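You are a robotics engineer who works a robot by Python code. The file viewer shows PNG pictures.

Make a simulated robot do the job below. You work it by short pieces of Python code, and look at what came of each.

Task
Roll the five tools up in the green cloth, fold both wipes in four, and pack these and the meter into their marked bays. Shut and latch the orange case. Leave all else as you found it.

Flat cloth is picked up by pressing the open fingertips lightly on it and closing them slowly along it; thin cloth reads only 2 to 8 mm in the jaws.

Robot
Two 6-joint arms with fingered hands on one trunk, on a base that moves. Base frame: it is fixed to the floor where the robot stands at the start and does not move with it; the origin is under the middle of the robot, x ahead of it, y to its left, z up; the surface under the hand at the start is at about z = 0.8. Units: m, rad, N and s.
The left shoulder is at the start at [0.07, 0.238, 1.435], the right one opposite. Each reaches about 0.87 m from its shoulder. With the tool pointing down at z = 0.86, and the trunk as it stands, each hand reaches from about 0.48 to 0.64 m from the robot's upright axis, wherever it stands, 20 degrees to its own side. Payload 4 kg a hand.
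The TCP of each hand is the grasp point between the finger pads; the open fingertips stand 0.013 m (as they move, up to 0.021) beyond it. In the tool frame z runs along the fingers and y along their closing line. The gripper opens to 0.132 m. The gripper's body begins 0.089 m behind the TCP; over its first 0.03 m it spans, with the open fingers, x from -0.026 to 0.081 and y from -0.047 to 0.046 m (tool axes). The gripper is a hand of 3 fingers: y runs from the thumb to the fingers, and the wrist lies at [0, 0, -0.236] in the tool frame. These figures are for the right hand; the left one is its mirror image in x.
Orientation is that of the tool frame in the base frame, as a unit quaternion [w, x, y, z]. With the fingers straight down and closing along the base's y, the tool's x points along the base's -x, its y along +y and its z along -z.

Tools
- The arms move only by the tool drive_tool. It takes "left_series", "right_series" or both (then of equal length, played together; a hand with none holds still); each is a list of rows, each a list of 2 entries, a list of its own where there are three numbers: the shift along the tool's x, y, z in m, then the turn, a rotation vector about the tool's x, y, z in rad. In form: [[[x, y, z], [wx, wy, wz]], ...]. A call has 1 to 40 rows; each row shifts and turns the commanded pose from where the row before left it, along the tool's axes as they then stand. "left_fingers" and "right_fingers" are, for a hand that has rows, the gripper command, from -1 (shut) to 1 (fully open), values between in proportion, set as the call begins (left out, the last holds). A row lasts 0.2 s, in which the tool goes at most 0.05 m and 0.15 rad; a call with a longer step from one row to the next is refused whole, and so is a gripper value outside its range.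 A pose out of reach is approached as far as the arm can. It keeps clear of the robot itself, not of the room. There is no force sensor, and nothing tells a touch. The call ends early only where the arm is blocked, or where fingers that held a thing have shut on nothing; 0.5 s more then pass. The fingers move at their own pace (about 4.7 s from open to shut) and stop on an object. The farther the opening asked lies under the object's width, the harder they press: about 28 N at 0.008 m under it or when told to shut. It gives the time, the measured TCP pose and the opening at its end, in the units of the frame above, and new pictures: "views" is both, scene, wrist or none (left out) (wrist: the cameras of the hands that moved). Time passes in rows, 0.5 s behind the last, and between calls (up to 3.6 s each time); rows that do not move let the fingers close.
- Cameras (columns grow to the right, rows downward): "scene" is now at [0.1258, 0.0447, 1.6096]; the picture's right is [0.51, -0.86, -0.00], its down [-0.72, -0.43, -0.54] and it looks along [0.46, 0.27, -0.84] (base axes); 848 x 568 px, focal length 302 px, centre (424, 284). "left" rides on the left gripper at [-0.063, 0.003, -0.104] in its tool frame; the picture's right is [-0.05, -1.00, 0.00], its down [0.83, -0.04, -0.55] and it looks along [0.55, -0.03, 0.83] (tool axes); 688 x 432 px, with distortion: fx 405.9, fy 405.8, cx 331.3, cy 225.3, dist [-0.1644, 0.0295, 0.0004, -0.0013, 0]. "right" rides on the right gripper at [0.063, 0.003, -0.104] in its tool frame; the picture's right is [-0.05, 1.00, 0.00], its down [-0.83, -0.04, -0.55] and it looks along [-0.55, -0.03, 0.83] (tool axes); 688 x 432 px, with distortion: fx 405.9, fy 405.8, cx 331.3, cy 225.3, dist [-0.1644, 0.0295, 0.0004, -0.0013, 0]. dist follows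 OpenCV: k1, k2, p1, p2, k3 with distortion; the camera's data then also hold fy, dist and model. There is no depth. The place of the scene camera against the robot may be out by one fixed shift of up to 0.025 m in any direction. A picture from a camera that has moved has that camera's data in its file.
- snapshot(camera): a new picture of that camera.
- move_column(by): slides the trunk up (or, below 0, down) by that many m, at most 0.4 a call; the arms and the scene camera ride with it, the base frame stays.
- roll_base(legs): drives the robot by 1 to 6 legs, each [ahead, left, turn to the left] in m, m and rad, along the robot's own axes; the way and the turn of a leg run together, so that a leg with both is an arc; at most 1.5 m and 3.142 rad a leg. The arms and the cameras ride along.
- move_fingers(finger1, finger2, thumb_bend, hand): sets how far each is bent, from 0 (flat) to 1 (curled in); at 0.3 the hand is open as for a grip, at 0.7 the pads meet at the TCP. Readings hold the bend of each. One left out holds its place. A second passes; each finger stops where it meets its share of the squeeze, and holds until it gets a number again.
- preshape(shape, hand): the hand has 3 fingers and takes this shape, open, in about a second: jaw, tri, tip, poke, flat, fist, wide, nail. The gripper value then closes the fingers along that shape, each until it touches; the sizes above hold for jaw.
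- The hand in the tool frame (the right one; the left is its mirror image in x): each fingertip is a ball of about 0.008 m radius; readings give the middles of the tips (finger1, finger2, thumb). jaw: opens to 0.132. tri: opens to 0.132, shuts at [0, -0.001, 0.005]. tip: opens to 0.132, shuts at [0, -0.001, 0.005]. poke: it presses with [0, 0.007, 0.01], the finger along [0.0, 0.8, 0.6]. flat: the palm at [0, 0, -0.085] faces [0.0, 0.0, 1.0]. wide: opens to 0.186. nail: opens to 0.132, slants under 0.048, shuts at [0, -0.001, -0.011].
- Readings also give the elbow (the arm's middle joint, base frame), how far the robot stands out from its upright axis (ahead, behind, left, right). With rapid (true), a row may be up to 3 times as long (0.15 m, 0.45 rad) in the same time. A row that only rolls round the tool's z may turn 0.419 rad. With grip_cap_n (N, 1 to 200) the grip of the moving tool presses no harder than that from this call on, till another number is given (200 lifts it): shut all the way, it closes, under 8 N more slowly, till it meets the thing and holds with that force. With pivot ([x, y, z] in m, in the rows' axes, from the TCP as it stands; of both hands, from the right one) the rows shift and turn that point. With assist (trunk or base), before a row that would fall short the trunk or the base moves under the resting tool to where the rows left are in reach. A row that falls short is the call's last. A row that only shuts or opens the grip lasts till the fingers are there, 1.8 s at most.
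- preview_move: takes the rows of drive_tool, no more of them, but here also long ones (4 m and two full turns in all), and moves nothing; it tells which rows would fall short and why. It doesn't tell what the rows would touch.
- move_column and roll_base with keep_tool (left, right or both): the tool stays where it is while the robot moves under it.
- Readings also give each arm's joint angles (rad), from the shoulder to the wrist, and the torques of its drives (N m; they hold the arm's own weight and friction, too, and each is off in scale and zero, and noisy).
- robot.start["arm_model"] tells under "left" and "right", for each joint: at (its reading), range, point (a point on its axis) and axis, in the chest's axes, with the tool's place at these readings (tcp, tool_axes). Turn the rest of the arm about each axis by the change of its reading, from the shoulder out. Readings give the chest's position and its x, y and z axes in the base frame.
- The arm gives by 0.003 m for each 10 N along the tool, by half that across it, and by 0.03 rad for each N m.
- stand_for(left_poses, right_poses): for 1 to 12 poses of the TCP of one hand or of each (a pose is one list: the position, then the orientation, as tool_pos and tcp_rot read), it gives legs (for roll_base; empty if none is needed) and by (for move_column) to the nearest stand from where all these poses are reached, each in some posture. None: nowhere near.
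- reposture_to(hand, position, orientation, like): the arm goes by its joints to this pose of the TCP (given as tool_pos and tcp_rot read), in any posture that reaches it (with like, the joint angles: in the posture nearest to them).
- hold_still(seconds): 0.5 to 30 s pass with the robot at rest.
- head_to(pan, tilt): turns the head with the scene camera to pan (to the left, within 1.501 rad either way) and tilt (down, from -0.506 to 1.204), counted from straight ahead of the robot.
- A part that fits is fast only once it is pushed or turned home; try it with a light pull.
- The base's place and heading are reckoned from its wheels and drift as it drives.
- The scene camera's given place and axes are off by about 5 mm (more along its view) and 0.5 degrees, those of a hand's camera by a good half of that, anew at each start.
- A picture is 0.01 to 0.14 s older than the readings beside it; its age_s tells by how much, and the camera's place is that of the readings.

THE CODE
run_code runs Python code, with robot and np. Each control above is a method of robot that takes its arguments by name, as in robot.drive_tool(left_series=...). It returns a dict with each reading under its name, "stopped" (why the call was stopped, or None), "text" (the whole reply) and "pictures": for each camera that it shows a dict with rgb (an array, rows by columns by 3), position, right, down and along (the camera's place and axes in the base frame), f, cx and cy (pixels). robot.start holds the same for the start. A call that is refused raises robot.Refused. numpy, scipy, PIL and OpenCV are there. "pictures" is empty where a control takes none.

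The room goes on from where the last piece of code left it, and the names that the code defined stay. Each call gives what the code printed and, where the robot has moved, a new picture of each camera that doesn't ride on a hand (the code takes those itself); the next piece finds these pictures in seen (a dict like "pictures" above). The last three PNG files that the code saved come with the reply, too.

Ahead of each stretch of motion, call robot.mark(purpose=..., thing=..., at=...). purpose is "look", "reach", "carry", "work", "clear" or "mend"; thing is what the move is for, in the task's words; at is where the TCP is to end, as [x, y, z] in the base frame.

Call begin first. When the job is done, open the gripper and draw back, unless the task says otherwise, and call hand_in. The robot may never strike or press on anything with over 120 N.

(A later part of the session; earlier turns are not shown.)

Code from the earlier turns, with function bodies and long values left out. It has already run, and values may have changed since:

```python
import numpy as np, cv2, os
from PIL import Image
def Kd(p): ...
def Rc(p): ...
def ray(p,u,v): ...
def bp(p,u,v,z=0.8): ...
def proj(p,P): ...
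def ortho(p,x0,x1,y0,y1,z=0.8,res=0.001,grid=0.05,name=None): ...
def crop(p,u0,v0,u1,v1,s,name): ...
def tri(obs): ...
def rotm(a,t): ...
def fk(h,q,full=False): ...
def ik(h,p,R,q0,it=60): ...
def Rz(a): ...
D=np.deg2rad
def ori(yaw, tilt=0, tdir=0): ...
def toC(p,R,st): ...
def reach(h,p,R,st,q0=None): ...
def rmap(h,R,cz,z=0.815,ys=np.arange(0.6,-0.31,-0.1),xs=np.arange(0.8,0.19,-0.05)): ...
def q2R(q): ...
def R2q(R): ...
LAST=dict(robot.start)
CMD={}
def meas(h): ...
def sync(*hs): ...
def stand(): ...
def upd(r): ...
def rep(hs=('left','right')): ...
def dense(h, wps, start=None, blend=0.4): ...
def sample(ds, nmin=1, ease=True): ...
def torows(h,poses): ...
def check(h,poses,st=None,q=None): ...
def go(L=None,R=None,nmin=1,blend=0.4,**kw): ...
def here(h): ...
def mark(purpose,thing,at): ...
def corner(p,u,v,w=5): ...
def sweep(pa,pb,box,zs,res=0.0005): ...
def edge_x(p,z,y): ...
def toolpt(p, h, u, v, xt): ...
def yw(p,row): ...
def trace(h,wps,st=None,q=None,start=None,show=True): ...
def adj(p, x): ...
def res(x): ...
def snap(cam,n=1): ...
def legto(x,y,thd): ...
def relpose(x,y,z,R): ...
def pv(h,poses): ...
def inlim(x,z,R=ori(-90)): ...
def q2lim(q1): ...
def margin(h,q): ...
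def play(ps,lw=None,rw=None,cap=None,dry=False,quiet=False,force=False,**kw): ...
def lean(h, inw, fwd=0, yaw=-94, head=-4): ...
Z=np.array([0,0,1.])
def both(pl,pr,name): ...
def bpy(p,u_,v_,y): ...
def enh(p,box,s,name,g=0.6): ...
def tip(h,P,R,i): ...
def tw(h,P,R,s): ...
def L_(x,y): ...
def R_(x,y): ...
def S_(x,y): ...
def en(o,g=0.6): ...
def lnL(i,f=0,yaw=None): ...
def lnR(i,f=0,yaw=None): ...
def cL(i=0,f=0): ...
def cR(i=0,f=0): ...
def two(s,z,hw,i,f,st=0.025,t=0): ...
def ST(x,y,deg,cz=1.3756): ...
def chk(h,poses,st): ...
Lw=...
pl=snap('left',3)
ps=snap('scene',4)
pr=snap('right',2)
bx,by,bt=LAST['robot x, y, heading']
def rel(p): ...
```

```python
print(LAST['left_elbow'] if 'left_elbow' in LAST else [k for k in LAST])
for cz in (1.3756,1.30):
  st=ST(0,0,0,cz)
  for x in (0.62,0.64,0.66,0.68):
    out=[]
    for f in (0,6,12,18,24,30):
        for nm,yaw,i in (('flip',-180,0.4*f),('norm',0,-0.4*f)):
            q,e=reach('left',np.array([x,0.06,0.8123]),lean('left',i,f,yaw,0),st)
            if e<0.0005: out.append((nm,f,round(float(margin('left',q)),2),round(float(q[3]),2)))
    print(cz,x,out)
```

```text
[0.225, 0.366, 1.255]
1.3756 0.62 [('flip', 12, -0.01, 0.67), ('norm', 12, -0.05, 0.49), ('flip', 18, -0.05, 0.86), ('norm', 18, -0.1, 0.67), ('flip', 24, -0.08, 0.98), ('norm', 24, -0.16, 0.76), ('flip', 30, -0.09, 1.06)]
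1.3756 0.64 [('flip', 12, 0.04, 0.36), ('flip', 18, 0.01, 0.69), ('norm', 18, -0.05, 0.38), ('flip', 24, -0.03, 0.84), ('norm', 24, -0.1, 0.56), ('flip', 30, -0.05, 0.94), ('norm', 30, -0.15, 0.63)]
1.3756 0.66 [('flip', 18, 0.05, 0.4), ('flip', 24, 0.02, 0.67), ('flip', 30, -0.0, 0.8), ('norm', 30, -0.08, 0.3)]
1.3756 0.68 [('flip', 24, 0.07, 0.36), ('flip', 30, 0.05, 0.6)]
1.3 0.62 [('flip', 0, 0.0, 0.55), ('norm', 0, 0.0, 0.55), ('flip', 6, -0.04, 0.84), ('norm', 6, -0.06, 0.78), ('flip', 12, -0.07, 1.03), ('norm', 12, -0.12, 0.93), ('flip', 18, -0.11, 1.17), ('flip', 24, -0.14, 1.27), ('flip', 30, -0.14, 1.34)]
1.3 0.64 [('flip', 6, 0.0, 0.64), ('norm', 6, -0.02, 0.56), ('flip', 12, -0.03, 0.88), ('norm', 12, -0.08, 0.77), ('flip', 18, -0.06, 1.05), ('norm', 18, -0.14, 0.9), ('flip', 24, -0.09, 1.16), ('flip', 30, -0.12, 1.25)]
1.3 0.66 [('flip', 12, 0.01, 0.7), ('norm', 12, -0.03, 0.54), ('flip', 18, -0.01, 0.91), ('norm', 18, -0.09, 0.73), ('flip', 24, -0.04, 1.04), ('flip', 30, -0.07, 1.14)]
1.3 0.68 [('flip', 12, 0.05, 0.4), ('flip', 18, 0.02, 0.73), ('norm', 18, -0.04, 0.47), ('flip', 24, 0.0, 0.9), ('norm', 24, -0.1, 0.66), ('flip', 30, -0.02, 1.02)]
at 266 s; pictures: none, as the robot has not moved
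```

```python
def tilted(h,psi,tau,gap):
    # psi: azimuth (deg) of the line thumb -> lower finger; tau: tilt about that line, wrist to the outer/near side
    sg=1 if h=='left' else -1
    d=np.array([np.cos(D(psi)),np.sin(D(psi)),0]); n=sg*np.array([-d[1],d[0],0])   # wrist side
    zt=-Z*np.cos(D(tau))-n*np.sin(D(tau)); e=n*np.cos(D(tau))-Z*np.sin(D(tau))       # e: towards the lower finger
    a=np.arctan2(0.012,gap)*min(1,abs(tau)/5)
    y=d*np.cos(a)-e*np.sin(a); x=np.cross(y,zt)
    return np.stack([x,y,zt],1)
R_=tilted('left',24,20,0.036); print((R_@np.array([[0.012,0.018,0.005],[-0.012,0.018,0.005],[0,-0.018,0.005]]).T).T.round(4))
R_=tilted('right',-86,20,0.036); print((R_@np.array([[0.012,0.018,0.005],[-0.012,0.018,0.005],[0,-0.018,0.005]]).T).T.round(4))
for cz in (1.3756,1.31):
  for s in [(0.18,0.195,-32),(0.195,0.21,-34)]:
    st=ST(*s,cz)
    for tau in (14,20,26,32):
        print(cz,s,tau,chk('left',[([0.778,-0.112,0.8165],tilted('left',24,tau,0.036))],st),chk('right',[([0.725,-0.222,0.8165],tilted('right',-90,tau,0.036))],st))
```

```text
[[ 0.0176  0.0118 -0.0066]
 [ 0.0194 -0.0108  0.0011]
 [-0.0171 -0.0036 -0.0066]]
[[ 0.0186 -0.012   0.0011]
 [-0.0022 -0.0211 -0.0066]
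 [-0.0048  0.0168 -0.0066]]
1.3756 (0.18, 0.195, -32) 14 ([(0.022, 0.06)], array([ 0.78, -0.23,  0.  ,  0.48, -0.08, -1.05,  0.85])) ([(0.036, 0.07)], array([ 0.98, -0.21,  0.  ,  0.11, -0.04, -0.87,  0.89]))
1.3756 (0.18, 0.195, -32) 20 ([(0.005, 0.09)], array([ 0.86, -0.22,  0.  ,  0.28,  0.01, -0.83,  0.8 ])) ([(0.018, 0.04)], array([ 0.97, -0.19,  0.  ,  0.08,  0.03, -0.74,  0.82]))
1.3756 (0.18, 0.195, -32) 26 ([(0.0, 0.07)], array([ 0.71, -0.21,  0.  ,  0.51,  0.07, -0.83,  0.72])) ([(0.0, 0.11)], array([ 0.83, -0.19,  0.  ,  0.31,  0.1 , -0.74,  0.74]))
1.3756 (0.18, 0.195, -32) 32 ([(0.0, 0.07)], array([ 0.6 , -0.19,  0.  ,  0.67,  0.15, -0.8 ,  0.65])) ([(0.0, 0.1)], array([ 0.67, -0.17,  0.  ,  0.56,  0.17, -0.75,  0.67]))
1.3756 (0.195, 0.21, -34) 14 ([(0.022, 0.09)], array([ 0.95, -0.23,  0.  ,  0.14, -0.06, -0.87,  0.91])) ([(0.035, 0.07)], array([ 0.98, -0.21,  0.  ,  0.11, -0.03, -0.87,  0.85]))
1.3756 (0.195, 0.21, -34) 20 ([(0.0, 0.07)], array([ 0.81, -0.22,  0.  ,  0.36, -0.01, -0.86,  0.84])) ([(0.013, 0.08)], array([ 0.75, -0.2 ,  0.  ,  0.52,  0.  , -0.95,  0.78]))
1.3756 (0.195, 0.21, -34) 26 ([(0.0, 0.06)], array([ 0.65, -0.21,  0.  ,  0.62,  0.04, -0.88,  0.77])) ([(0.0, 0.11)], array([ 0.82, -0.19,  0.  ,  0.32,  0.12, -0.75,  0.7 ]))
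1.3756 (0.195, 0.21, -34) 32 ([(0.0, 0.04)], array([ 0.55, -0.2 ,  0.  ,  0.75,  0.12, -0.82,  0.7 ])) ([(0.0, 0.1)], array([ 0.67, -0.17,  0.  ,  0.56,  0.19, -0.76,  0.62]))
1.31 (0.18, 0.195, -32) 14 ([(0.0, 0.05)], array([ 0.84, -0.25,  0.  ,  0.55, -0.07, -1.18,  0.85])) ([(0.0, 0.09)], array([ 0.95, -0.23,  0.  ,  0.36, -0.05, -1.09,  0.88]))
1.31 (0.18, 0.195, -32) 20 ([(0.0, 0.03)], array([ 0.7 , -0.25,  0.  ,  0.78, -0.04, -1.18,  0.79])) ([(0.0, 0.07)], array([ 0.76, -0.22,  0.  ,  0.68, -0.02, -1.13,  0.82]))
1.31 (0.18, 0.195, -32) 26 ([(0.0, 0.03)], array([ 0.6 , -0.24,  0.  ,  0.92,  0.02, -1.13,  0.75])) ([(0.0, 0.06)], array([ 0.65, -0.21,  0.  ,  0.85,  0.03, -1.1 ,  0.78]))
1.31 (0.18, 0.195, -32) 32 ([(0.0, 0.01)], array([ 0.52, -0.22,  0.  ,  1.02,  0.09, -1.06,  0.69])) ([(0.0, 0.05)], array([ 0.56, -0.2 ,  0.  ,  0.95,  0.1 , -1.03,  0.73]))
1.31 (0.195, 0.21, -34) 14 ([(0.0, 0.03)], array([ 0.78, -0.26,  0.  ,  0.65, -0.09, -1.23,  0.87])) ([(0.0, 0.09)], array([ 0.93, -0.23,  0.  ,  0.38, -0.04, -1.11,  0.84]))
1.31 (0.195, 0.21, -34) 20 ([(0.0, 0.02)], array([ 0.66, -0.25,  0.  ,  0.85, -0.06, -1.2 ,  0.83])) ([(0.0, 0.06)], array([ 0.75, -0.22,  0.  ,  0.69, -0.01, -1.14,  0.79]))
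1.31 (0.195, 0.21, -34) 26 ([(0.0, 0.01)], array([ 0.56, -0.24,  0.  ,  0.98, -0.  , -1.14,  0.78])) ([(0.0, 0.06)], array([ 0.65, -0.21,  0.  ,  0.85,  0.05, -1.1 ,  0.74]))
1.31 (0.195, 0.21, -34) 32 ([(0.0, -0.01)], array([ 0.48, -0.23,  0.  ,  1.07,  0.06, -1.07,  0.73])) ([(0.0, 0.05)], array([ 0.56, -0.2 ,  0.  ,  0.95,  0.12, -1.04,  0.69]))
at 266 s; pictures: none, as the robot has not moved
```

```python
S3=(0.185,0.20,-32.5); dz=1.31-LAST['chest position'][2]
def pre(p,R,S,dz=0):
    # pose to take now so that it is (p,R) after the base has gone to S and the trunk has moved by dz
    x0,y0,t0=LAST['robot x, y, heading']; T=Rz(t0-D(S[2]))
    return (np.array([x0,y0,-dz])+T@(np.array(p)-[S[0],S[1],0]),T@R)
mark('reach','blue wipe',[0.725,-0.222,0.8165])
pL=pre([0.755,-0.07,0.925],tilted('left',24,20,0.036),S3,dz); pR=pre([0.69,-0.24,0.925],tilted('right',-90,20,0.036),S3,dz)
print(pL[0],pR[0])
Lw=[([0.50,0.0,0.985],None,0.045),(pL[0],pL[1],0.045)]; Lw[0]=(Lw[0][0],lean('left',14,8,-30,-31),0.045)
Rw=[((CMD['right'][0]+pR[0])/2+Z*0.02,lean('right',16,16,-146,-31),0.045),(pR[0],pR[1],0.045)]
if go(L=Lw,R=Rw,dry=True):
    go(L=Lw,R=Rw,lw=0.022,rw=0.022)
    r=upd(robot.move_column(by=float(dz))); sync(); print(r['stopped'],LAST['chest position'])
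    print(legto(*S3))
```

```text
[ 0.4677404  -0.30987957  0.9906    ] [ 0.40739336 -0.4815864   0.9906    ]
left 14 rows; margin, ik err, q (np.float64(-0.037), np.float64(0.0001), array([ 0.54, -0.28,  0.  ,  1.38, -0.08, -1.63,  0.76]))
right 14 rows; margin, ik err, q (np.float64(0.028), np.float64(0.0002), array([ 0.66, -0.21,  0.  ,  1.21, -0.01, -1.56,  0.78]))
left hand would fall short: row 13, 14 (row 13: the arm would meet the robot's body; short by 0.009 m and 0.017 rad; no clear posture reaches the last pose from here; it does with the base -0.071 m ahead and -0.071 to the left; it does with the tool turned by [-0.017, 0.244, -0.087] rad about the base axes; with assist the robot looks for a place from which the rows are in reach)
left fingertips at the last pose, as now bent (base frame): [[0.493, -0.32, 0.992], [0.491, -0.298, 0.984], [0.444, -0.315, 0.984]]
right fingertips at the last pose, as now bent (base frame): [[0.428, -0.5, 0.992], [
at 266 s; pictures: scene
```

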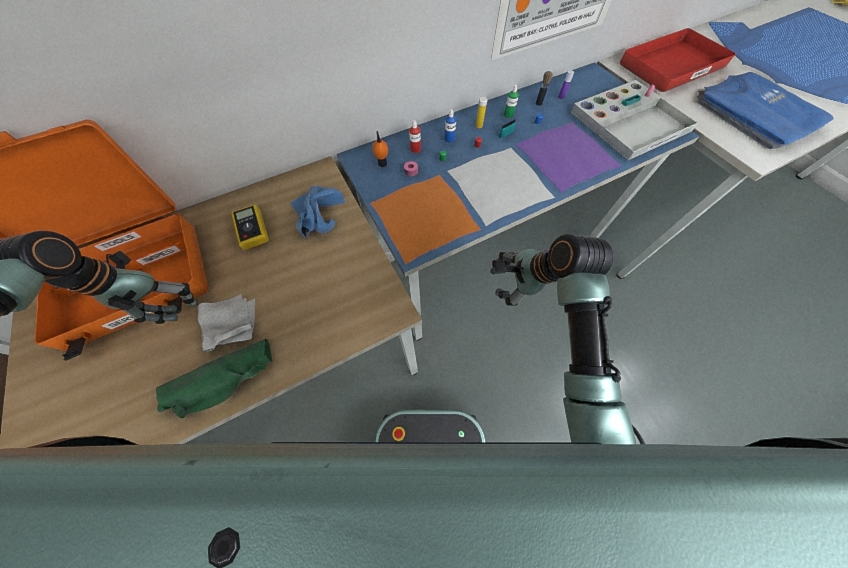

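```python
pL=pre([0.775,-0.045,0.925],tilted('left',24,20,0.036),S3,dz)
Lw=[([0.51,0.0,0.985],lean('left',14,8,-30,-31),0.045),(pL[0],pL[1],0.045)]
if go(L=Lw,R=Rw,dry=True):
    go(L=Lw,R=Rw,lw=0.022,rw=0.022)
    r=upd(robot.move_column(by=float(dz))); sync(); print(r['stopped'],LAST['chest position'])
    leg=legto(*S3); print(leg)
    r=upd(robot.roll_base(legs=[leg])); sync(); print(r['stopped'],LAST['robot x, y, heading']); rep()
    ps=snap('scene',3); pl=snap('left',3); pr=snap('right',3)
    enh(pl,(0,0,688,432),2.2,'el.png',g=0.8); enh(pr,(0,0,688,432),2.2,'er.png',g=0.8)
```

```text
left 14 rows; margin, ik err, q (np.float64(0.042), np.float64(0.0001), array([ 0.55, -0.2 ,  0.  ,  1.4 , -0.  , -1.65,  0.74]))
right 14 rows; margin, ik err, q (np.float64(0.028), np.float64(0.0002), array([ 0.66, -0.21,  0.  ,  1.21, -0.01, -1.56,  0.78]))
every row is in reach
left fingertips at the last pose, as now bent (base frame): [[0.513, -0.295, 0.992], [0.511, -0.272, 0.984], [0.463, -0.29, 0.984]]
right fingertips at the last pose, as now bent (base frame): [[0.428, -0.5, 0.992], [0.407, -0.509, 0.984], [0.401, -0.458, 0.983]]
t 269.5 stopped None base [-0.1094, -0.0555, -0.54] cz 1.3756
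left [ 0.4876 -0.2846  0.9906] err mm [ 0.5 -0.3  0. ] rot [ 0.1  0.1 -0.1] w 0.0218 bend [0.64, 0.63, 0.64] 
   tips [[-0.0117, 0.019, 0.0054], [0.0115, 0.0193, 0.0052], [0.0003, -0.0208, 0.0039]] 
   q [0.538, -0.199, 0.0, 1.422, -0.003, -1.66, 0.74] tq [10.31, -3.4, -0.84, 6.28, 0.26, 0.45, 0.0]
right [ 0.4084 -0.4822  0.9896] err mm [ 1.  -0.6 -1. ] rot [0.2 0.  0.3] w 0.0218 bend [0.64, 0.64, 0.63] 
   tips [[0.0114, 0.018, 0.0052], [-0.0122, 0.0191, 0.0046], [-0.0002, -0.0201, 0.0044]] 
   q [0.656, -0.215, 0.0, 1.216, -0.01, -1.569, 0.777] tq [23.24, -1.91, 0.03, 5.48, 0.15, 0.23, -0.07]
None [-0.1073, -0.0596, 1.3097]
[0.11601032381426454, 0.37208027609991995, -0.02723200689815708]
None [0.1771, 0.1993, -0.578]
t 273.8 stopped None base [0.1771, 0.1993, -0.578] cz 1.3098
left [ 0.7722 -0.0467  0.9243] err mm [0. 0. 0.] rot [0. 0. 0.] w 0.0218 bend [0.64, 0.63, 0.64] 
   tips [[-0.0117, 0.019, 0.0054], [0.0115, 0.0193, 0.0052], [0.0003, -0.0208, 0.0039]] 
   q [0.539, -0.199, 0.0, 1.421, -0.003, -1.658, 0.74] tq [10.42, -3.73, -0.82, 6.58, 0.26, 0.37, -0.01]
right [ 0.6871 -0.2417  0.9239] err mm [0. 0. 0.] rot [0. 0. 0.] w 0.0218 bend [0.64, 0.64, 0.63] 
   tips [[0.0114, 0.018, 0.0052], [-0.0122, 0.0191, 0.0046], [-0.0002, -0.0201, 0.0044]] 
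   q [0.658, -0.215, 0.0, 1.213, -0.01, -1.567, 0.778] tq [23.91, -2.17, 0.09, 5.54, 0.11, 0.21, -0.01]
at 274 s; pictures: scene, el.png, er.png
```

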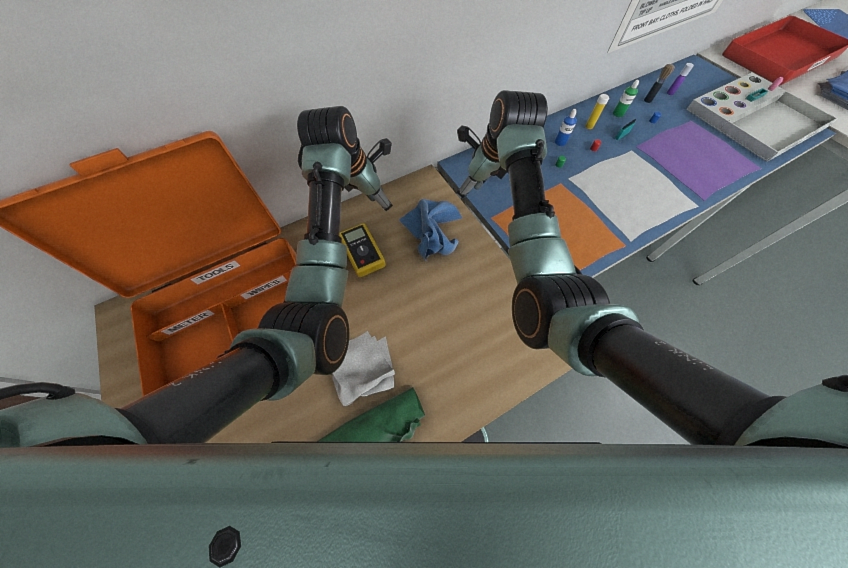

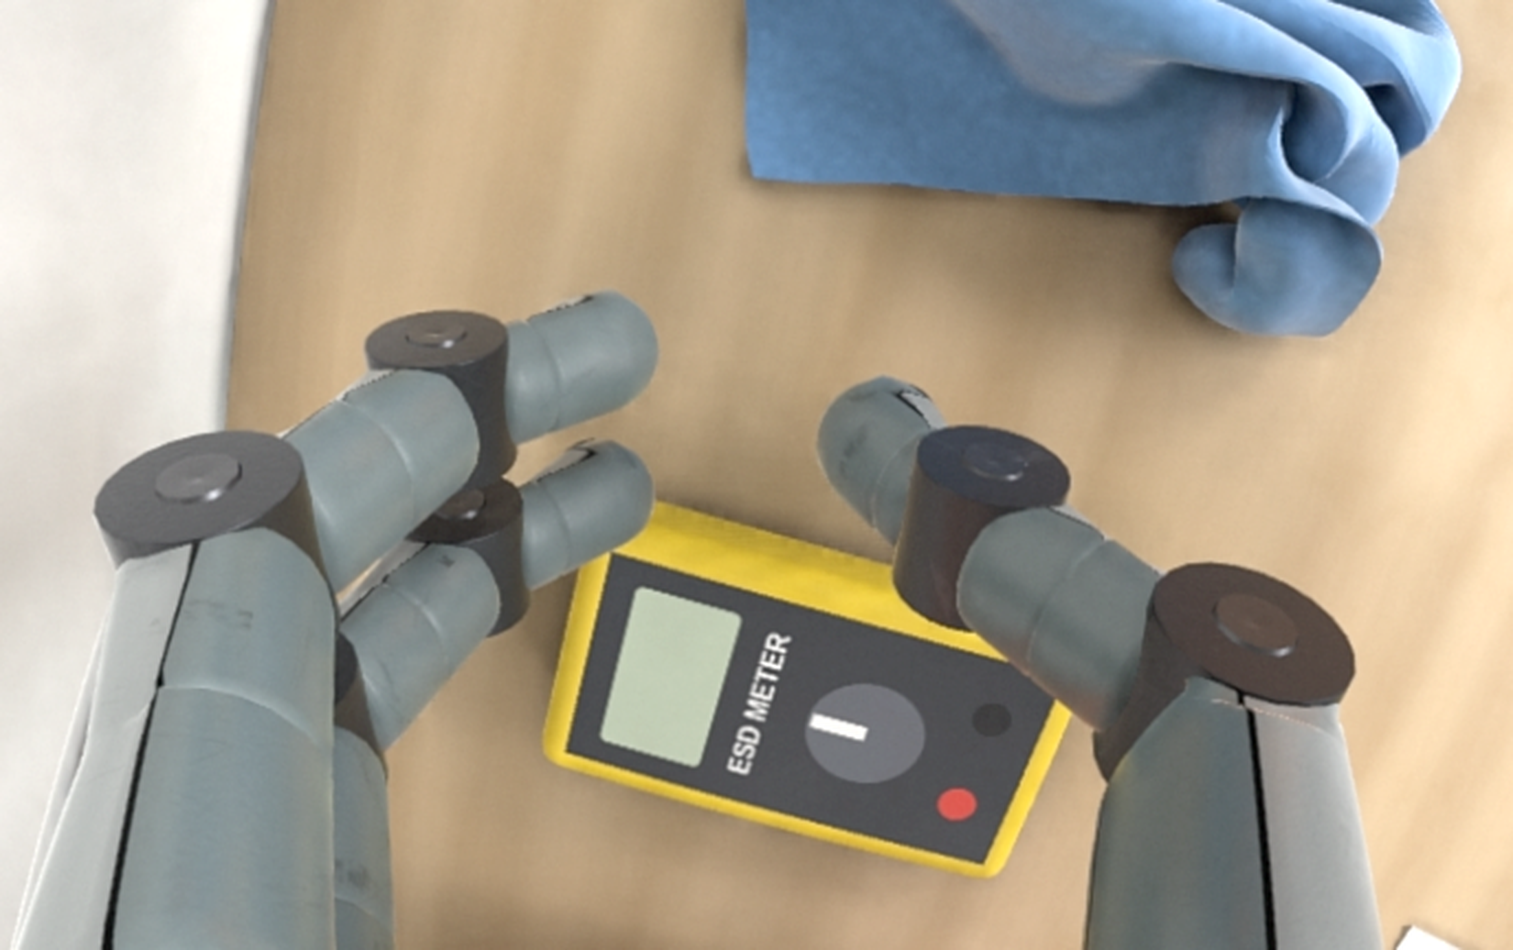

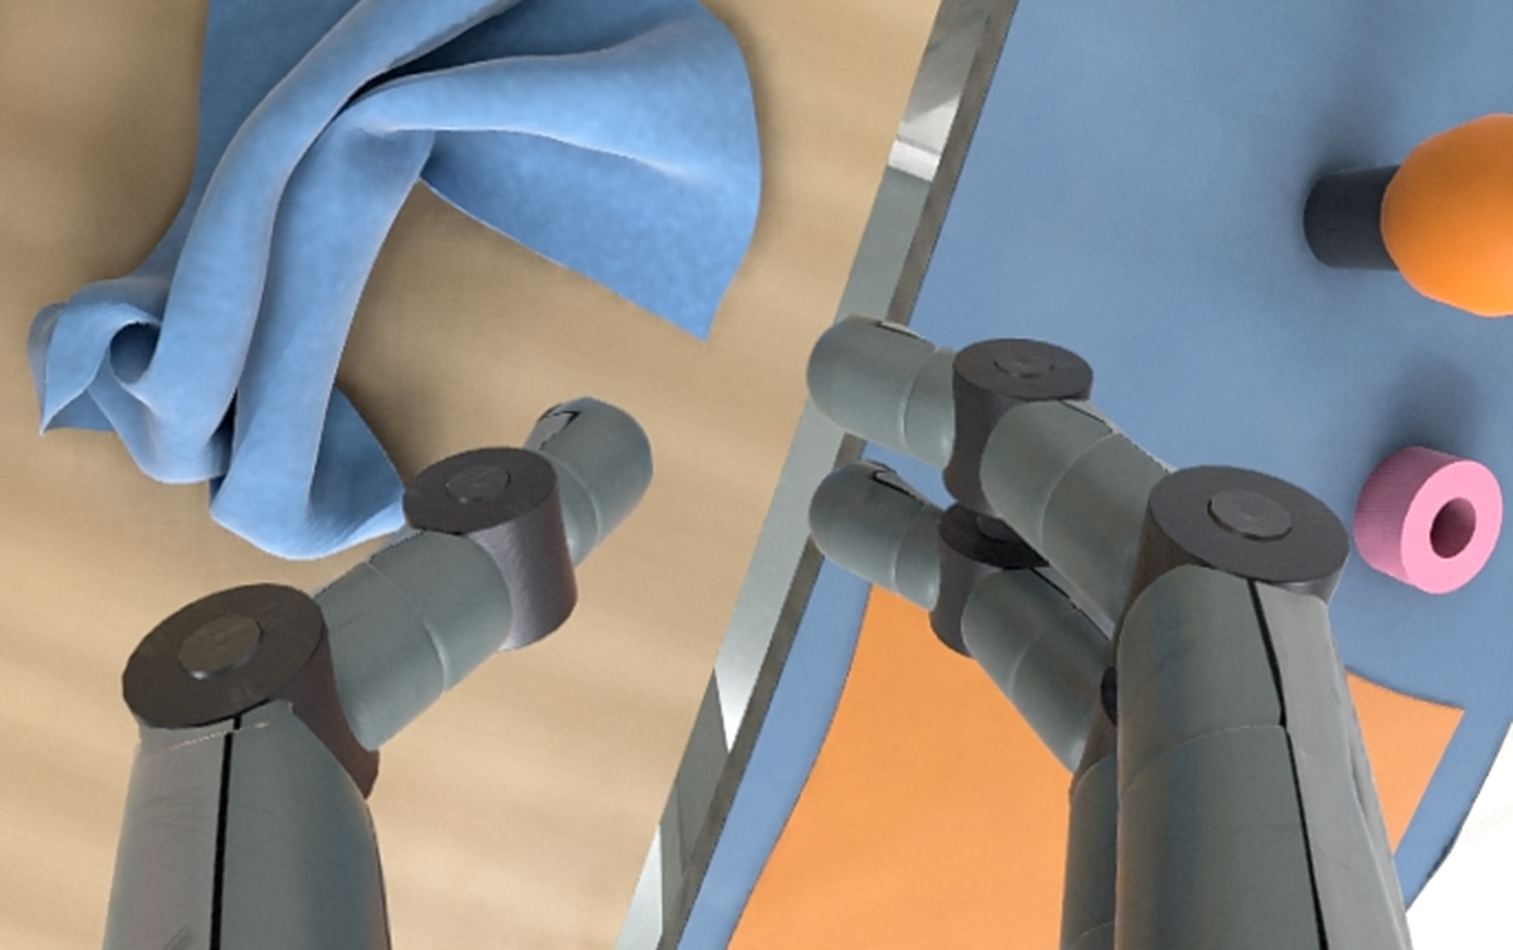

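```python
a=ortho(pl,0.60,0.85,-0.28,-0.04,z=0.802,res=0.00028,grid=0.02); b=ortho(pr,0.60,0.85,-0.28,-0.04,z=0.802,res=0.00028,grid=0.02)
Image.fromarray(np.concatenate([a,b],1)).save('o2.png')
ortho(ps,0.60,0.87,-0.30,-0.04,z=0.802,res=0.00028,grid=0.02,name='o.png')
print(bp(pl,753/2.2,178/2.2,0.802),bp(pr,708/2.2,340/2.2,0.802))
```

```text
[ 0.78492721 -0.09270775  0.802     ] [ 0.69794992 -0.2435188   0.802     ]
at 274 s; pictures: o2.png, o.png
```

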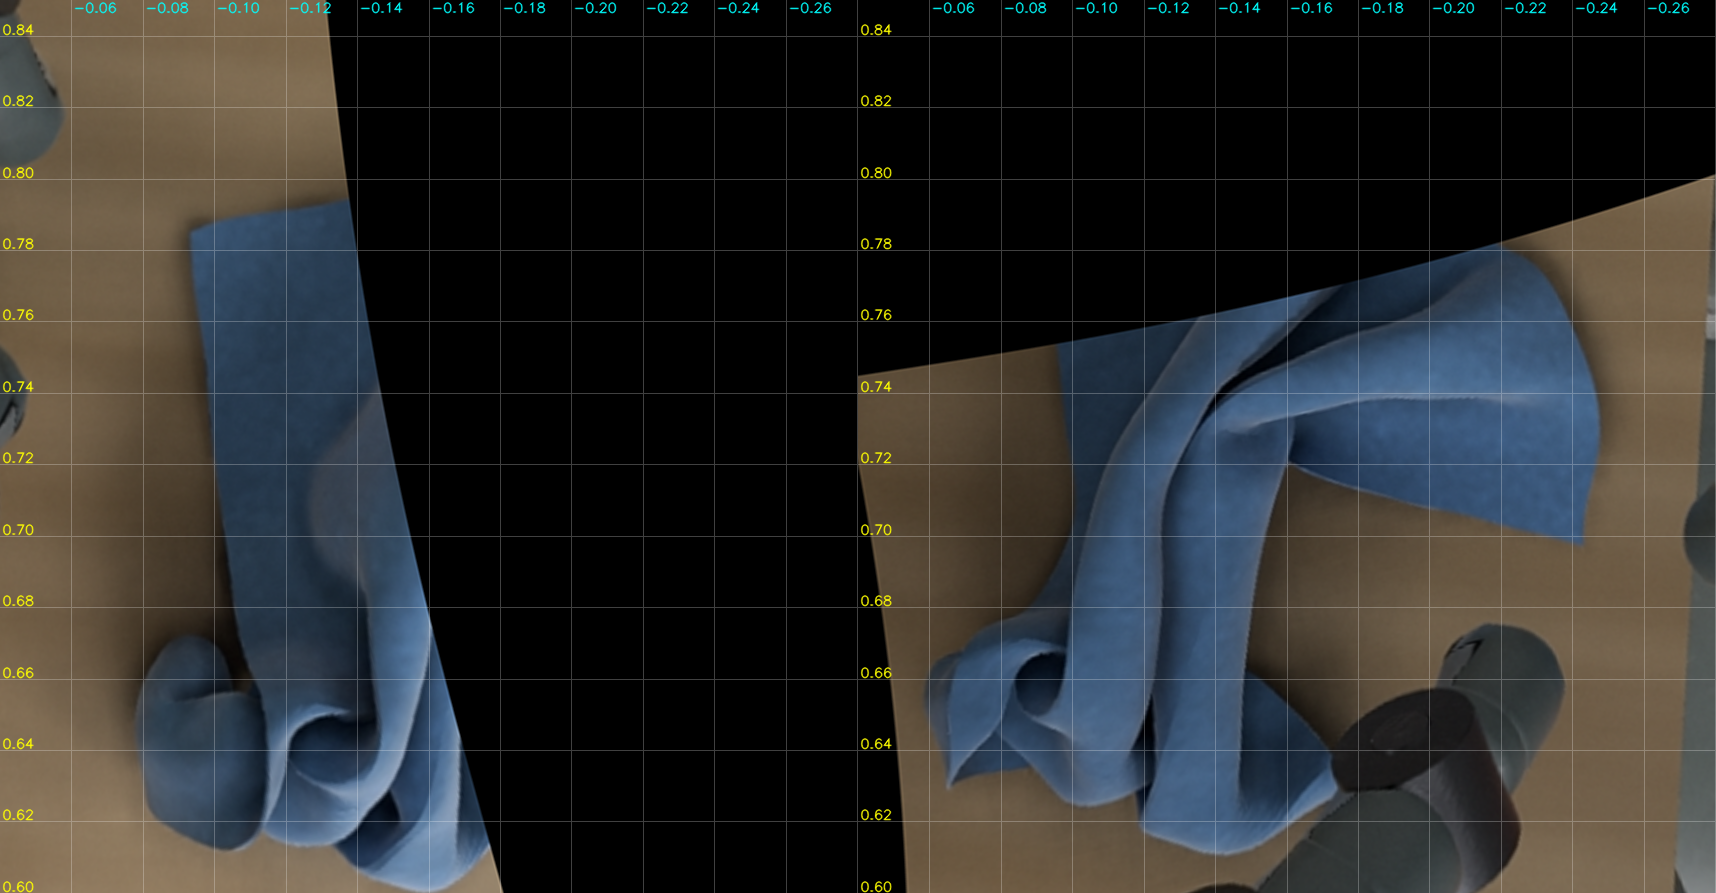

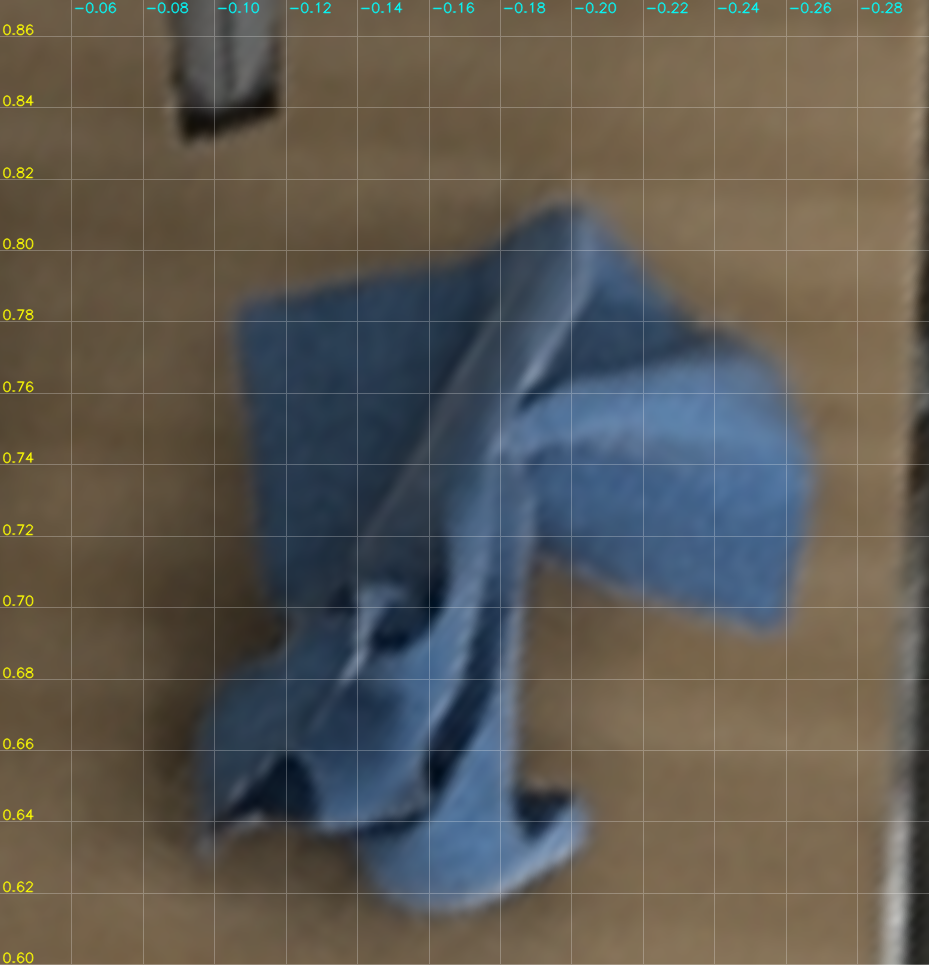

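```python
def ppose(h,T,psi,tau,gap,z):
    R=tilted(h,psi,tau,max(gap,0.019)); return (np.array([T[0],T[1],z])-R@np.array([0,-gap/2,0.0045]),R)
def prows(h,T,psi,tau,g0=0.039,z=0.8080,n=7):
    return [ppose(h,T,psi,tau,max(0.014,g0-0.0056*(k+0.4)),z) for k in range(n)]
TR=(0.719,-0.200); TL=(0.7475,-0.1225)
for tau in (12,16,20,24):
    print(tau,chk('right',[ppose('right',TR,-110,tau,0.039,0.808)]+prows('right',TR,-110,tau),stand())[0])
    print(tau,chk('left',[ppose('left',TL,35,tau,0.039,0.808)]+prows('left',TL,35,tau),stand())[0])
```

```text
12 [(0.002, 0.06), (0.002, 0.06), (0.002, 0.05), (0.002, 0.05), (0.002, 0.04), (0.001, 0.04), (0.001, 0.04), (0.001, 0.04)]
12 [(0.0, 0.02), (0.0, 0.02), (0.0, 0.02), (0.0, 0.01), (0.0, 0.0), (0.0, -0.0), (0.0, -0.0), (0.0, -0.0)]
16 [(0.0, 0.02), (0.0, 0.02), (0.0, 0.01), (0.0, 0.01), (0.0, 0.0), (0.0, -0.01), (0.0, -0.01), (0.0, -0.01)]
16 [(0.0, 0.0), (0.0, 0.0), (0.0, -0.0), (0.0, -0.01), (0.0, -0.02), (0.0, -0.02), (0.0, -0.02), (0.0, -0.02)]
20 [(0.0, -0.01), (0.0, -0.01), (0.0, -0.01), (0.0, -0.02), (0.0, -0.02), (0.0, -0.03), (0.0, -0.03), (0.0, -0.03)]
20 [(0.0, -0.01), (0.0, -0.01), (0.0, -0.02), (0.0, -0.03), (0.0, -0.03), (0.0, -0.04), (0.0, -0.04), (0.0, -0.04)]
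24 [(0.0, -0.03), (0.0, -0.03), (0.0, -0.03), (0.0, -0.04), (0.0, -0.04), (0.0, -0.05), (0.0, -0.05), (0.0, -0.05)]
24 [(0.0, -0.03), (0.0, -0.03), (0.0, -0.04), (0.0, -0.05), (0.0, -0.06), (0.0, -0.06), (0.0, -0.06), (0.0, -0.06)]
at 274 s; pictures: none, as the robot has not moved
```

```python
TR=(0.715,-0.2007); TL=(0.7405,-0.110)
for tau in (16,19,22,25):
    for psi in (-85,-92): print('R',psi,tau,chk('right',[ppose('right',TR,psi,tau,0.039,0.808)]+prows('right',TR,psi,tau)[::3],stand())[0])
    for psi in (12,20): print('L',psi,tau,chk('left',[ppose('left',TL,psi,tau,0.039,0.808)]+prows('left',TL,psi,tau)[::3],stand())[0])
```

```text
R -85 16 [(0.0, 0.08), (0.0, 0.08), (0.0, 0.06), (0.0, 0.05)]
R -92 16 [(0.0, 0.06), (0.0, 0.06), (0.0, 0.04), (0.0, 0.03)]
L 12 16 [(0.0, 0.05), (0.0, 0.04), (0.0, 0.02), (0.0, 0.02)]
L 20 16 [(0.0, 0.03), (0.0, 0.03), (0.0, 0.01), (0.0, -0.0)]
R -85 19 [(0.0, 0.07), (0.0, 0.07), (0.0, 0.05), (0.0, 0.04)]
R -92 19 [(0.0, 0.05), (0.0, 0.05), (0.0, 0.03), (0.0, 0.02)]
L 12 19 [(0.0, 0.05), (0.0, 0.05), (0.0, 0.03), (0.0, 0.02)]
L 20 19 [(0.0, 0.02), (0.0, 0.02), (0.0, 0.0), (0.0, -0.01)]
R -85 22 [(0.0, 0.06), (0.0, 0.06), (0.0, 0.04), (0.0, 0.04)]
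R -92 22 [(0.0, 0.04), (0.0, 0.04), (0.0, 0.02), (0.0, 0.01)]
L 12 22 [(0.0, 0.05), (0.0, 0.05), (0.0, 0.03), (0.0, 0.02)]
L 20 22 [(0.0, 0.02), (0.0, 0.02), (0.0, -0.01), (0.0, -0.01)]
R -85 25 [(0.0, 0.06), (0.0, 0.06), (0.0, 0.04), (0.0, 0.03)]
R -92 25 [(0.0, 0.04), (0.0, 0.03), (0.0, 0.01), (0.0, 0.01)]
L 12 25 [(0.0, 0.05), (0.0, 0.05), (0.0, 0.02), (0.0, 0.02)]
L 20 25 [(0.0, 0.01), (0.0, 0.01), (0.0, -0.01), (0.0, -0.02)]
at 274 s; pictures: none, as the robot has not moved
```

```python
p,R_=ppose('right',TR,-85,17,0.039,0.8080)
mark('reach','blue wipe',p)
go(R=[(p+np.array([-0.004,-0.012,0.045]),R_,0.03),(p+Z*0.012,R_,0.015),(p,R_,0.005)])
pr=snap('right',2); enh(pr,(0,0,688,432),2,'er0.png',g=0.8)
rows=prows('right',TR,-85,17)
play({'right':rows},rw=0,cap=22)
p2,R2=rows[-1]
go(R=[(p2+np.array([0,-0.003,0.02]),R2,0.01),(p2+np.array([-0.012,-0.04,0.055]),R2,0.02)])
pr=snap('right',2); enh(pr,(0,0,688,432),2,'er.png',g=0.8)
pl=snap('left',3); ortho(pl,0.62,0.85,-0.20,-0.04,z=0.802,res=0.00028,grid=0.02,name='o2.png')
```

```text
t 276.1 stopped None base [0.1772, 0.1994, -0.578] cz 1.3099
right [ 0.7216 -0.2199  0.8163] err mm [ 0.8 -1.   2.3] rot [ 0.  -0.2 -0.2] w 0.0224 bend [0.64, 0.64, 0.63] 
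   tips [[0.0114, 0.018, 0.0052], [-0.0122, 0.0191, 0.0046], [-0.0002, -0.0201, 0.0044]] 
   q [0.857, -0.227, 0.0, 0.524, -0.005, -1.126, 0.768] tq [24.08, -1.23, 0.33, 3.99, -0.03, 0.5, 0.0]
t 278.0 stopped None base [0.1772, 0.1994, -0.578] cz 1.3098
right [ 0.7198 -0.2095  0.8168] err mm [ 2.  -3.1  3.4] rot [-0.5 -0.1 -0.2] w 0.0 bend [0.73, 0.71, 0.7] 
   tips [[0.0118, 0.0013, 0.0048], [-0.0117, 0.0063, 0.0052], [0.0007, -0.0015, 0.004]] 
   q [0.805, -0.25, 0.0, 0.616, -0.04, -1.166, 0.517] tq [19.06, -2.54, 0.08, 2.61, 0.27, -0.52, 0.0]
t 279.9 stopped None base [0.1772, 0.1994, -0.578] cz 1.3098
right [ 0.7052 -0.2473  0.8687] err mm [-0.6 -0.9  0.3] rot [ 0.1  0.2 -0.1] w 0.0 bend [0.72, 0.71, 0.7] 
   tips [[0.012, 0.0007, 0.0068], [-0.0118, 0.0052, 0.006], [0.0007, -0.0015, 0.004]] 
   q [0.777, -0.194, 0.0, 0.848, 0.01, -1.379, 0.468] tq [25.99, -1.46, -0.01, 5.01, 0.24, 0.27, -0.08]
at 280 s; pictures: scene, er0.png, er.png, o2.png
```

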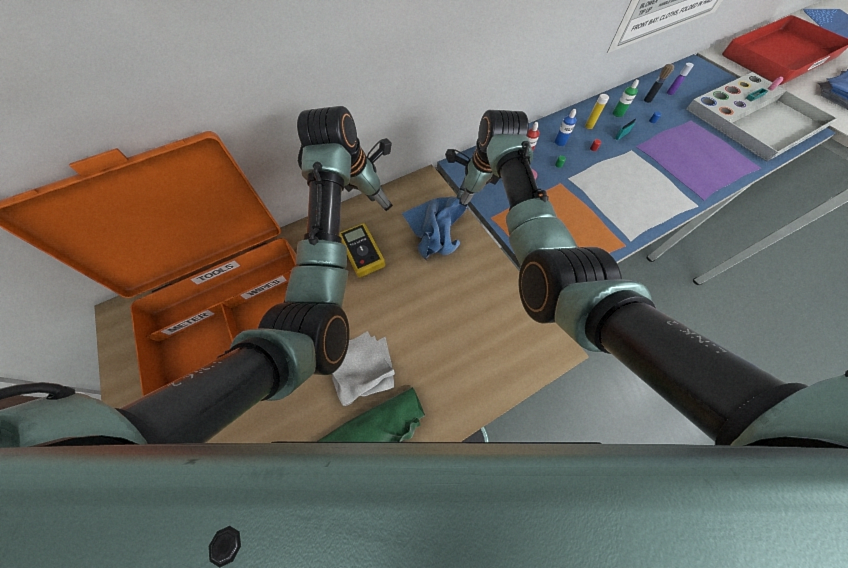

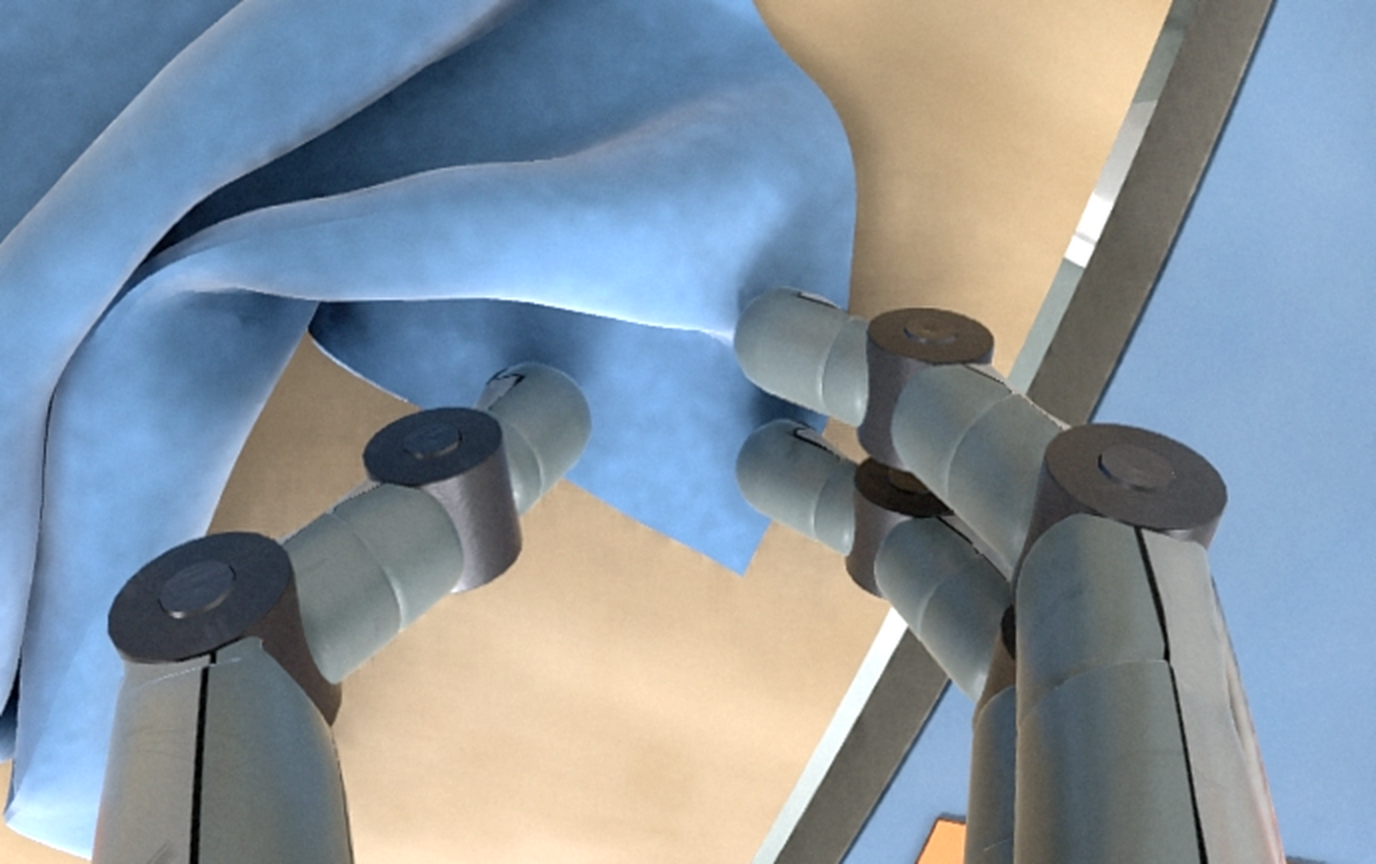

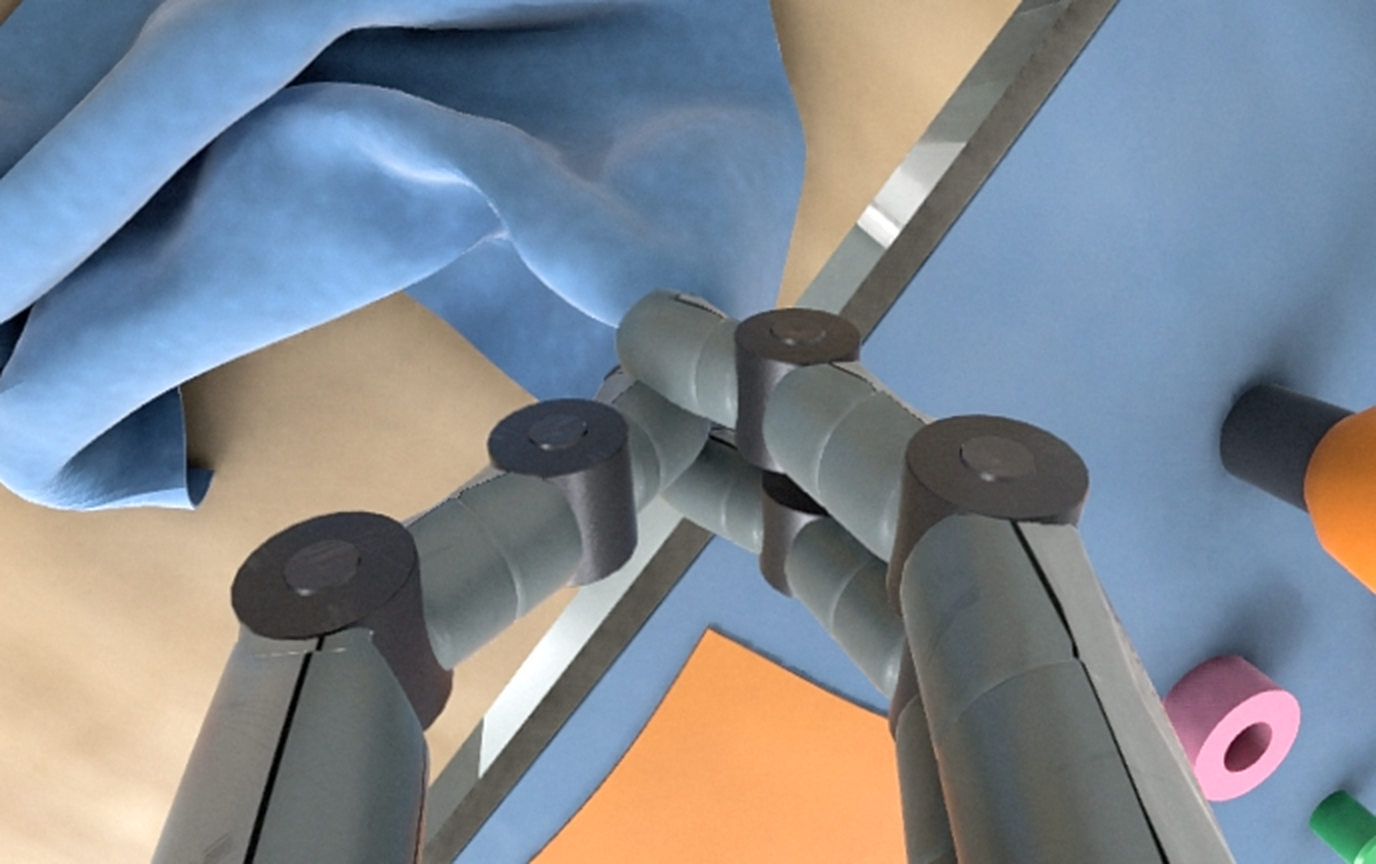

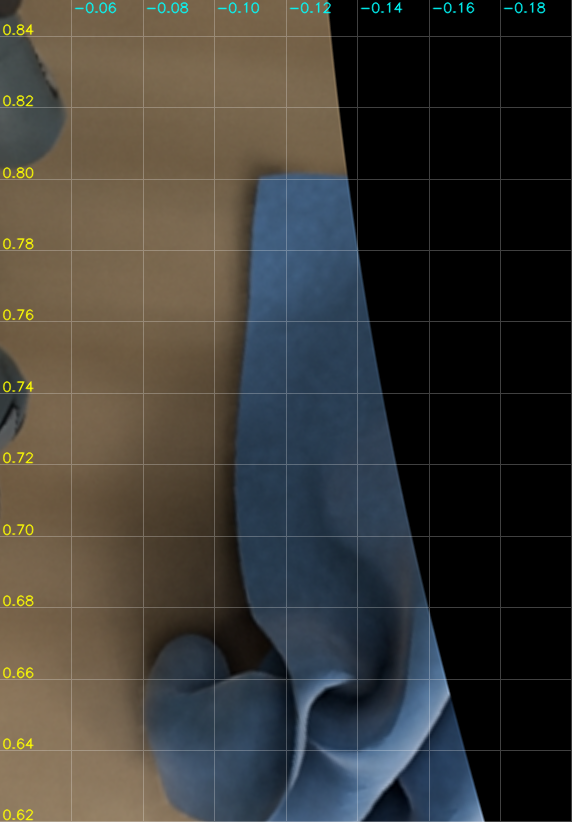

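```python
ps=snap('scene',3); ortho(ps,0.60,0.87,-0.30,-0.04,z=0.802,res=0.00028,grid=0.02,name='o.png')
for psi in (-8,0,8):
  F=np.array([0.7945,-0.1195]); T=F-0.041*np.array([np.cos(D(psi)),np.sin(D(psi))])
  for tau in (16,20,24,28):
    print('L',psi,tau,T.round(4),chk('left',[ppose('left',T,psi,tau,0.039,0.808)]+prows('left',T,psi,tau)[::3],stand())[0])
```

```text
L -8 16 [ 0.7539 -0.1138] [(0.003, 0.13), (0.002, 0.13), (0.0, 0.11), (0.0, 0.1)]
L -8 20 [ 0.7539 -0.1138] [(0.0, 0.14), (0.0, 0.14), (0.0, 0.11), (0.0, 0.11)]
L -8 24 [ 0.7539 -0.1138] [(0.0, 0.15), (0.0, 0.14), (0.0, 0.13), (0.0, 0.12)]
L -8 28 [ 0.7539 -0.1138] [(0.0, 0.16), (0.0, 0.16), (0.0, 0.14), (0.0, 0.14)]
L 0 16 [ 0.7535 -0.1195] [(0.0, 0.12), (0.0, 0.11), (0.0, 0.09), (0.0, 0.08)]
L 0 20 [ 0.7535 -0.1195] [(0.0, 0.11), (0.0, 0.11), (0.0, 0.09), (0.0, 0.08)]
L 0 24 [ 0.7535 -0.1195] [(0.0, 0.12), (0.0, 0.11), (0.0, 0.1), (0.0, 0.09)]
L 0 28 [ 0.7535 -0.1195] [(0.0, 0.13), (0.0, 0.12), (0.0, 0.11), (0.0, 0.1)]
L 8 16 [ 0.7539 -0.1252] [(0.0, 0.09), (0.0, 0.09), (0.0, 0.07), (0.0, 0.06)]
L 8 20 [ 0.7539 -0.1252] [(0.0, 0.09), (0.0, 0.08), (0.0, 0.06), (0.0, 0.06)]
L 8 24 [ 0.7539 -0.1252] [(0.0, 0.09), (0.0, 0.09), (0.0, 0.07), (0.0, 0.06)]
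L 8 28 [ 0.7539 -0.1252] [(0.0, 0.09), (0.0, 0.09), (0.0, 0.07), (0.0, 0.07)]
at 280 s; pictures: o.png
```

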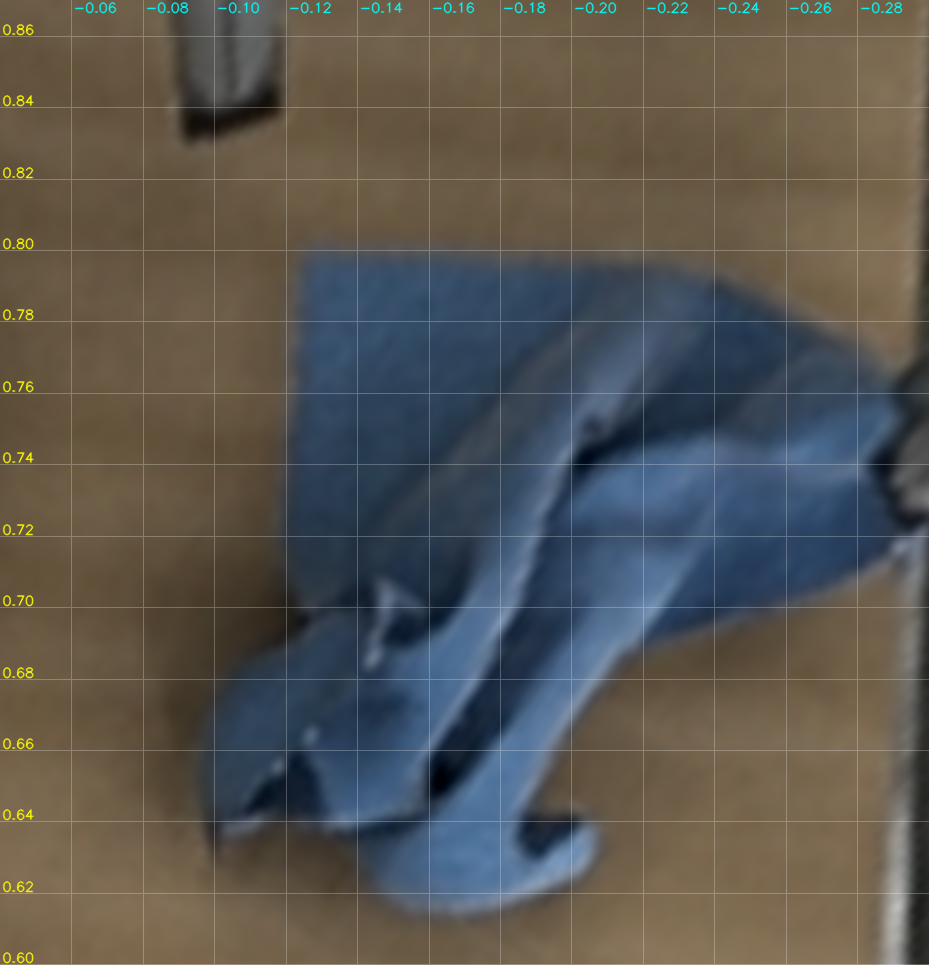

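```python
psi=13; F=np.array([0.7945,-0.1195]); TL=F-0.041*np.array([np.cos(D(psi)),np.sin(D(psi))])
p,R_=ppose('left',TL,psi,18,0.039,0.8082); rows=prows('left',TL,psi,18,z=0.8082)
print(chk('left',[(p,R_)]+rows,stand())[0])
mark('reach','blue wipe',p)
go(L=[(p+np.array([0.003,0.012,0.045]),R_,0.03),(p+Z*0.012,R_,0.015),(p,R_,0.005)])
pl=snap('left',2); enh(pl,(0,0,688,432),2,'el0.png',g=0.8)
play({'left':rows},lw=0,cap=22)
p2,R2=rows[-1]
mark('work','blue wipe',[0.75,-0.05,1.07])
go(L=[(p2+np.array([0,0.003,0.02]),R2,0.01),(p2+np.array([0.0,0.025,0.056]),R2,0.02)])
pl=snap('left',2); enh(pl,(0,0,688,432),2,'el.png',g=0.8)
ps=snap('scene',3); enh(ps,(360,160,500,280),8,'e.png',g=0.8)
```

```text
[(0.0, 0.07), (0.0, 0.07), (0.0, 0.06), (0.0, 0.06), (0.0, 0.05), (0.0, 0.04), (0.0, 0.04), (0.0, 0.04)]
t 282.1 stopped None base [0.1772, 0.1994, -0.578] cz 1.3099
left [ 0.7739 -0.1304  0.8169] err mm [ 0.3 -1.9  2.6] rot [ 0.  -0.1  0. ] w 0.0224 bend [0.64, 0.63, 0.63] 
   tips [[-0.0117, 0.019, 0.0054], [0.0115, 0.0193, 0.0052], [0.0003, -0.0208, 0.0039]] 
   q [0.843, -0.234, 0.0, 0.546, 0.024, -1.14, 0.651] tq [10.87, -2.64, -0.92, 4.46, -0.01, 0.53, -0.02]
t 284.0 stopped None base [0.1772, 0.1994, -0.578] cz 1.3097
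left [ 0.7631 -0.1317  0.8164] err mm [ 2.3 -2.2  2.8] rot [-0.1 -0.5  0.1] w 0.0 bend [0.72, 0.73, 0.7] 
   tips [[-0.0114, 0.0017, 0.005], [0.012, -0.0005, 0.0041], [-0.0002, 0.0004, 0.0019]] 
   q [0.777, -0.255, 0.0, 0.658, -0.007, -1.18, 0.394] tq [9.61, -4.36, -0.8, 3.65, 0.32, -0.29, 0.02]
t 286.3 stopped None base [0.1772, 0.1994, -0.578] cz 1.3098
left [ 0.7602 -0.1048  0.87  ] err mm [-0.6 -0.3  0.4] rot [-0.  -0.1  0.1] w 0.0 bend [0.72, 0.73, 0.71] 
   tips [[-0.0118, 0.0029, 0.0056], [0.0121, 0.0018, 0.0044], [0.0, -0.0025, 0.0019]] 
   q [0.653, -0.255, 0.0, 1.047, -0.019, -1.456, 0.368] tq [11.68, -5.94, -0.87, 6.26, 0.17, 0.4, 0.02]
at 286 s; pictures: scene, el0.png, el.png, e.png
```

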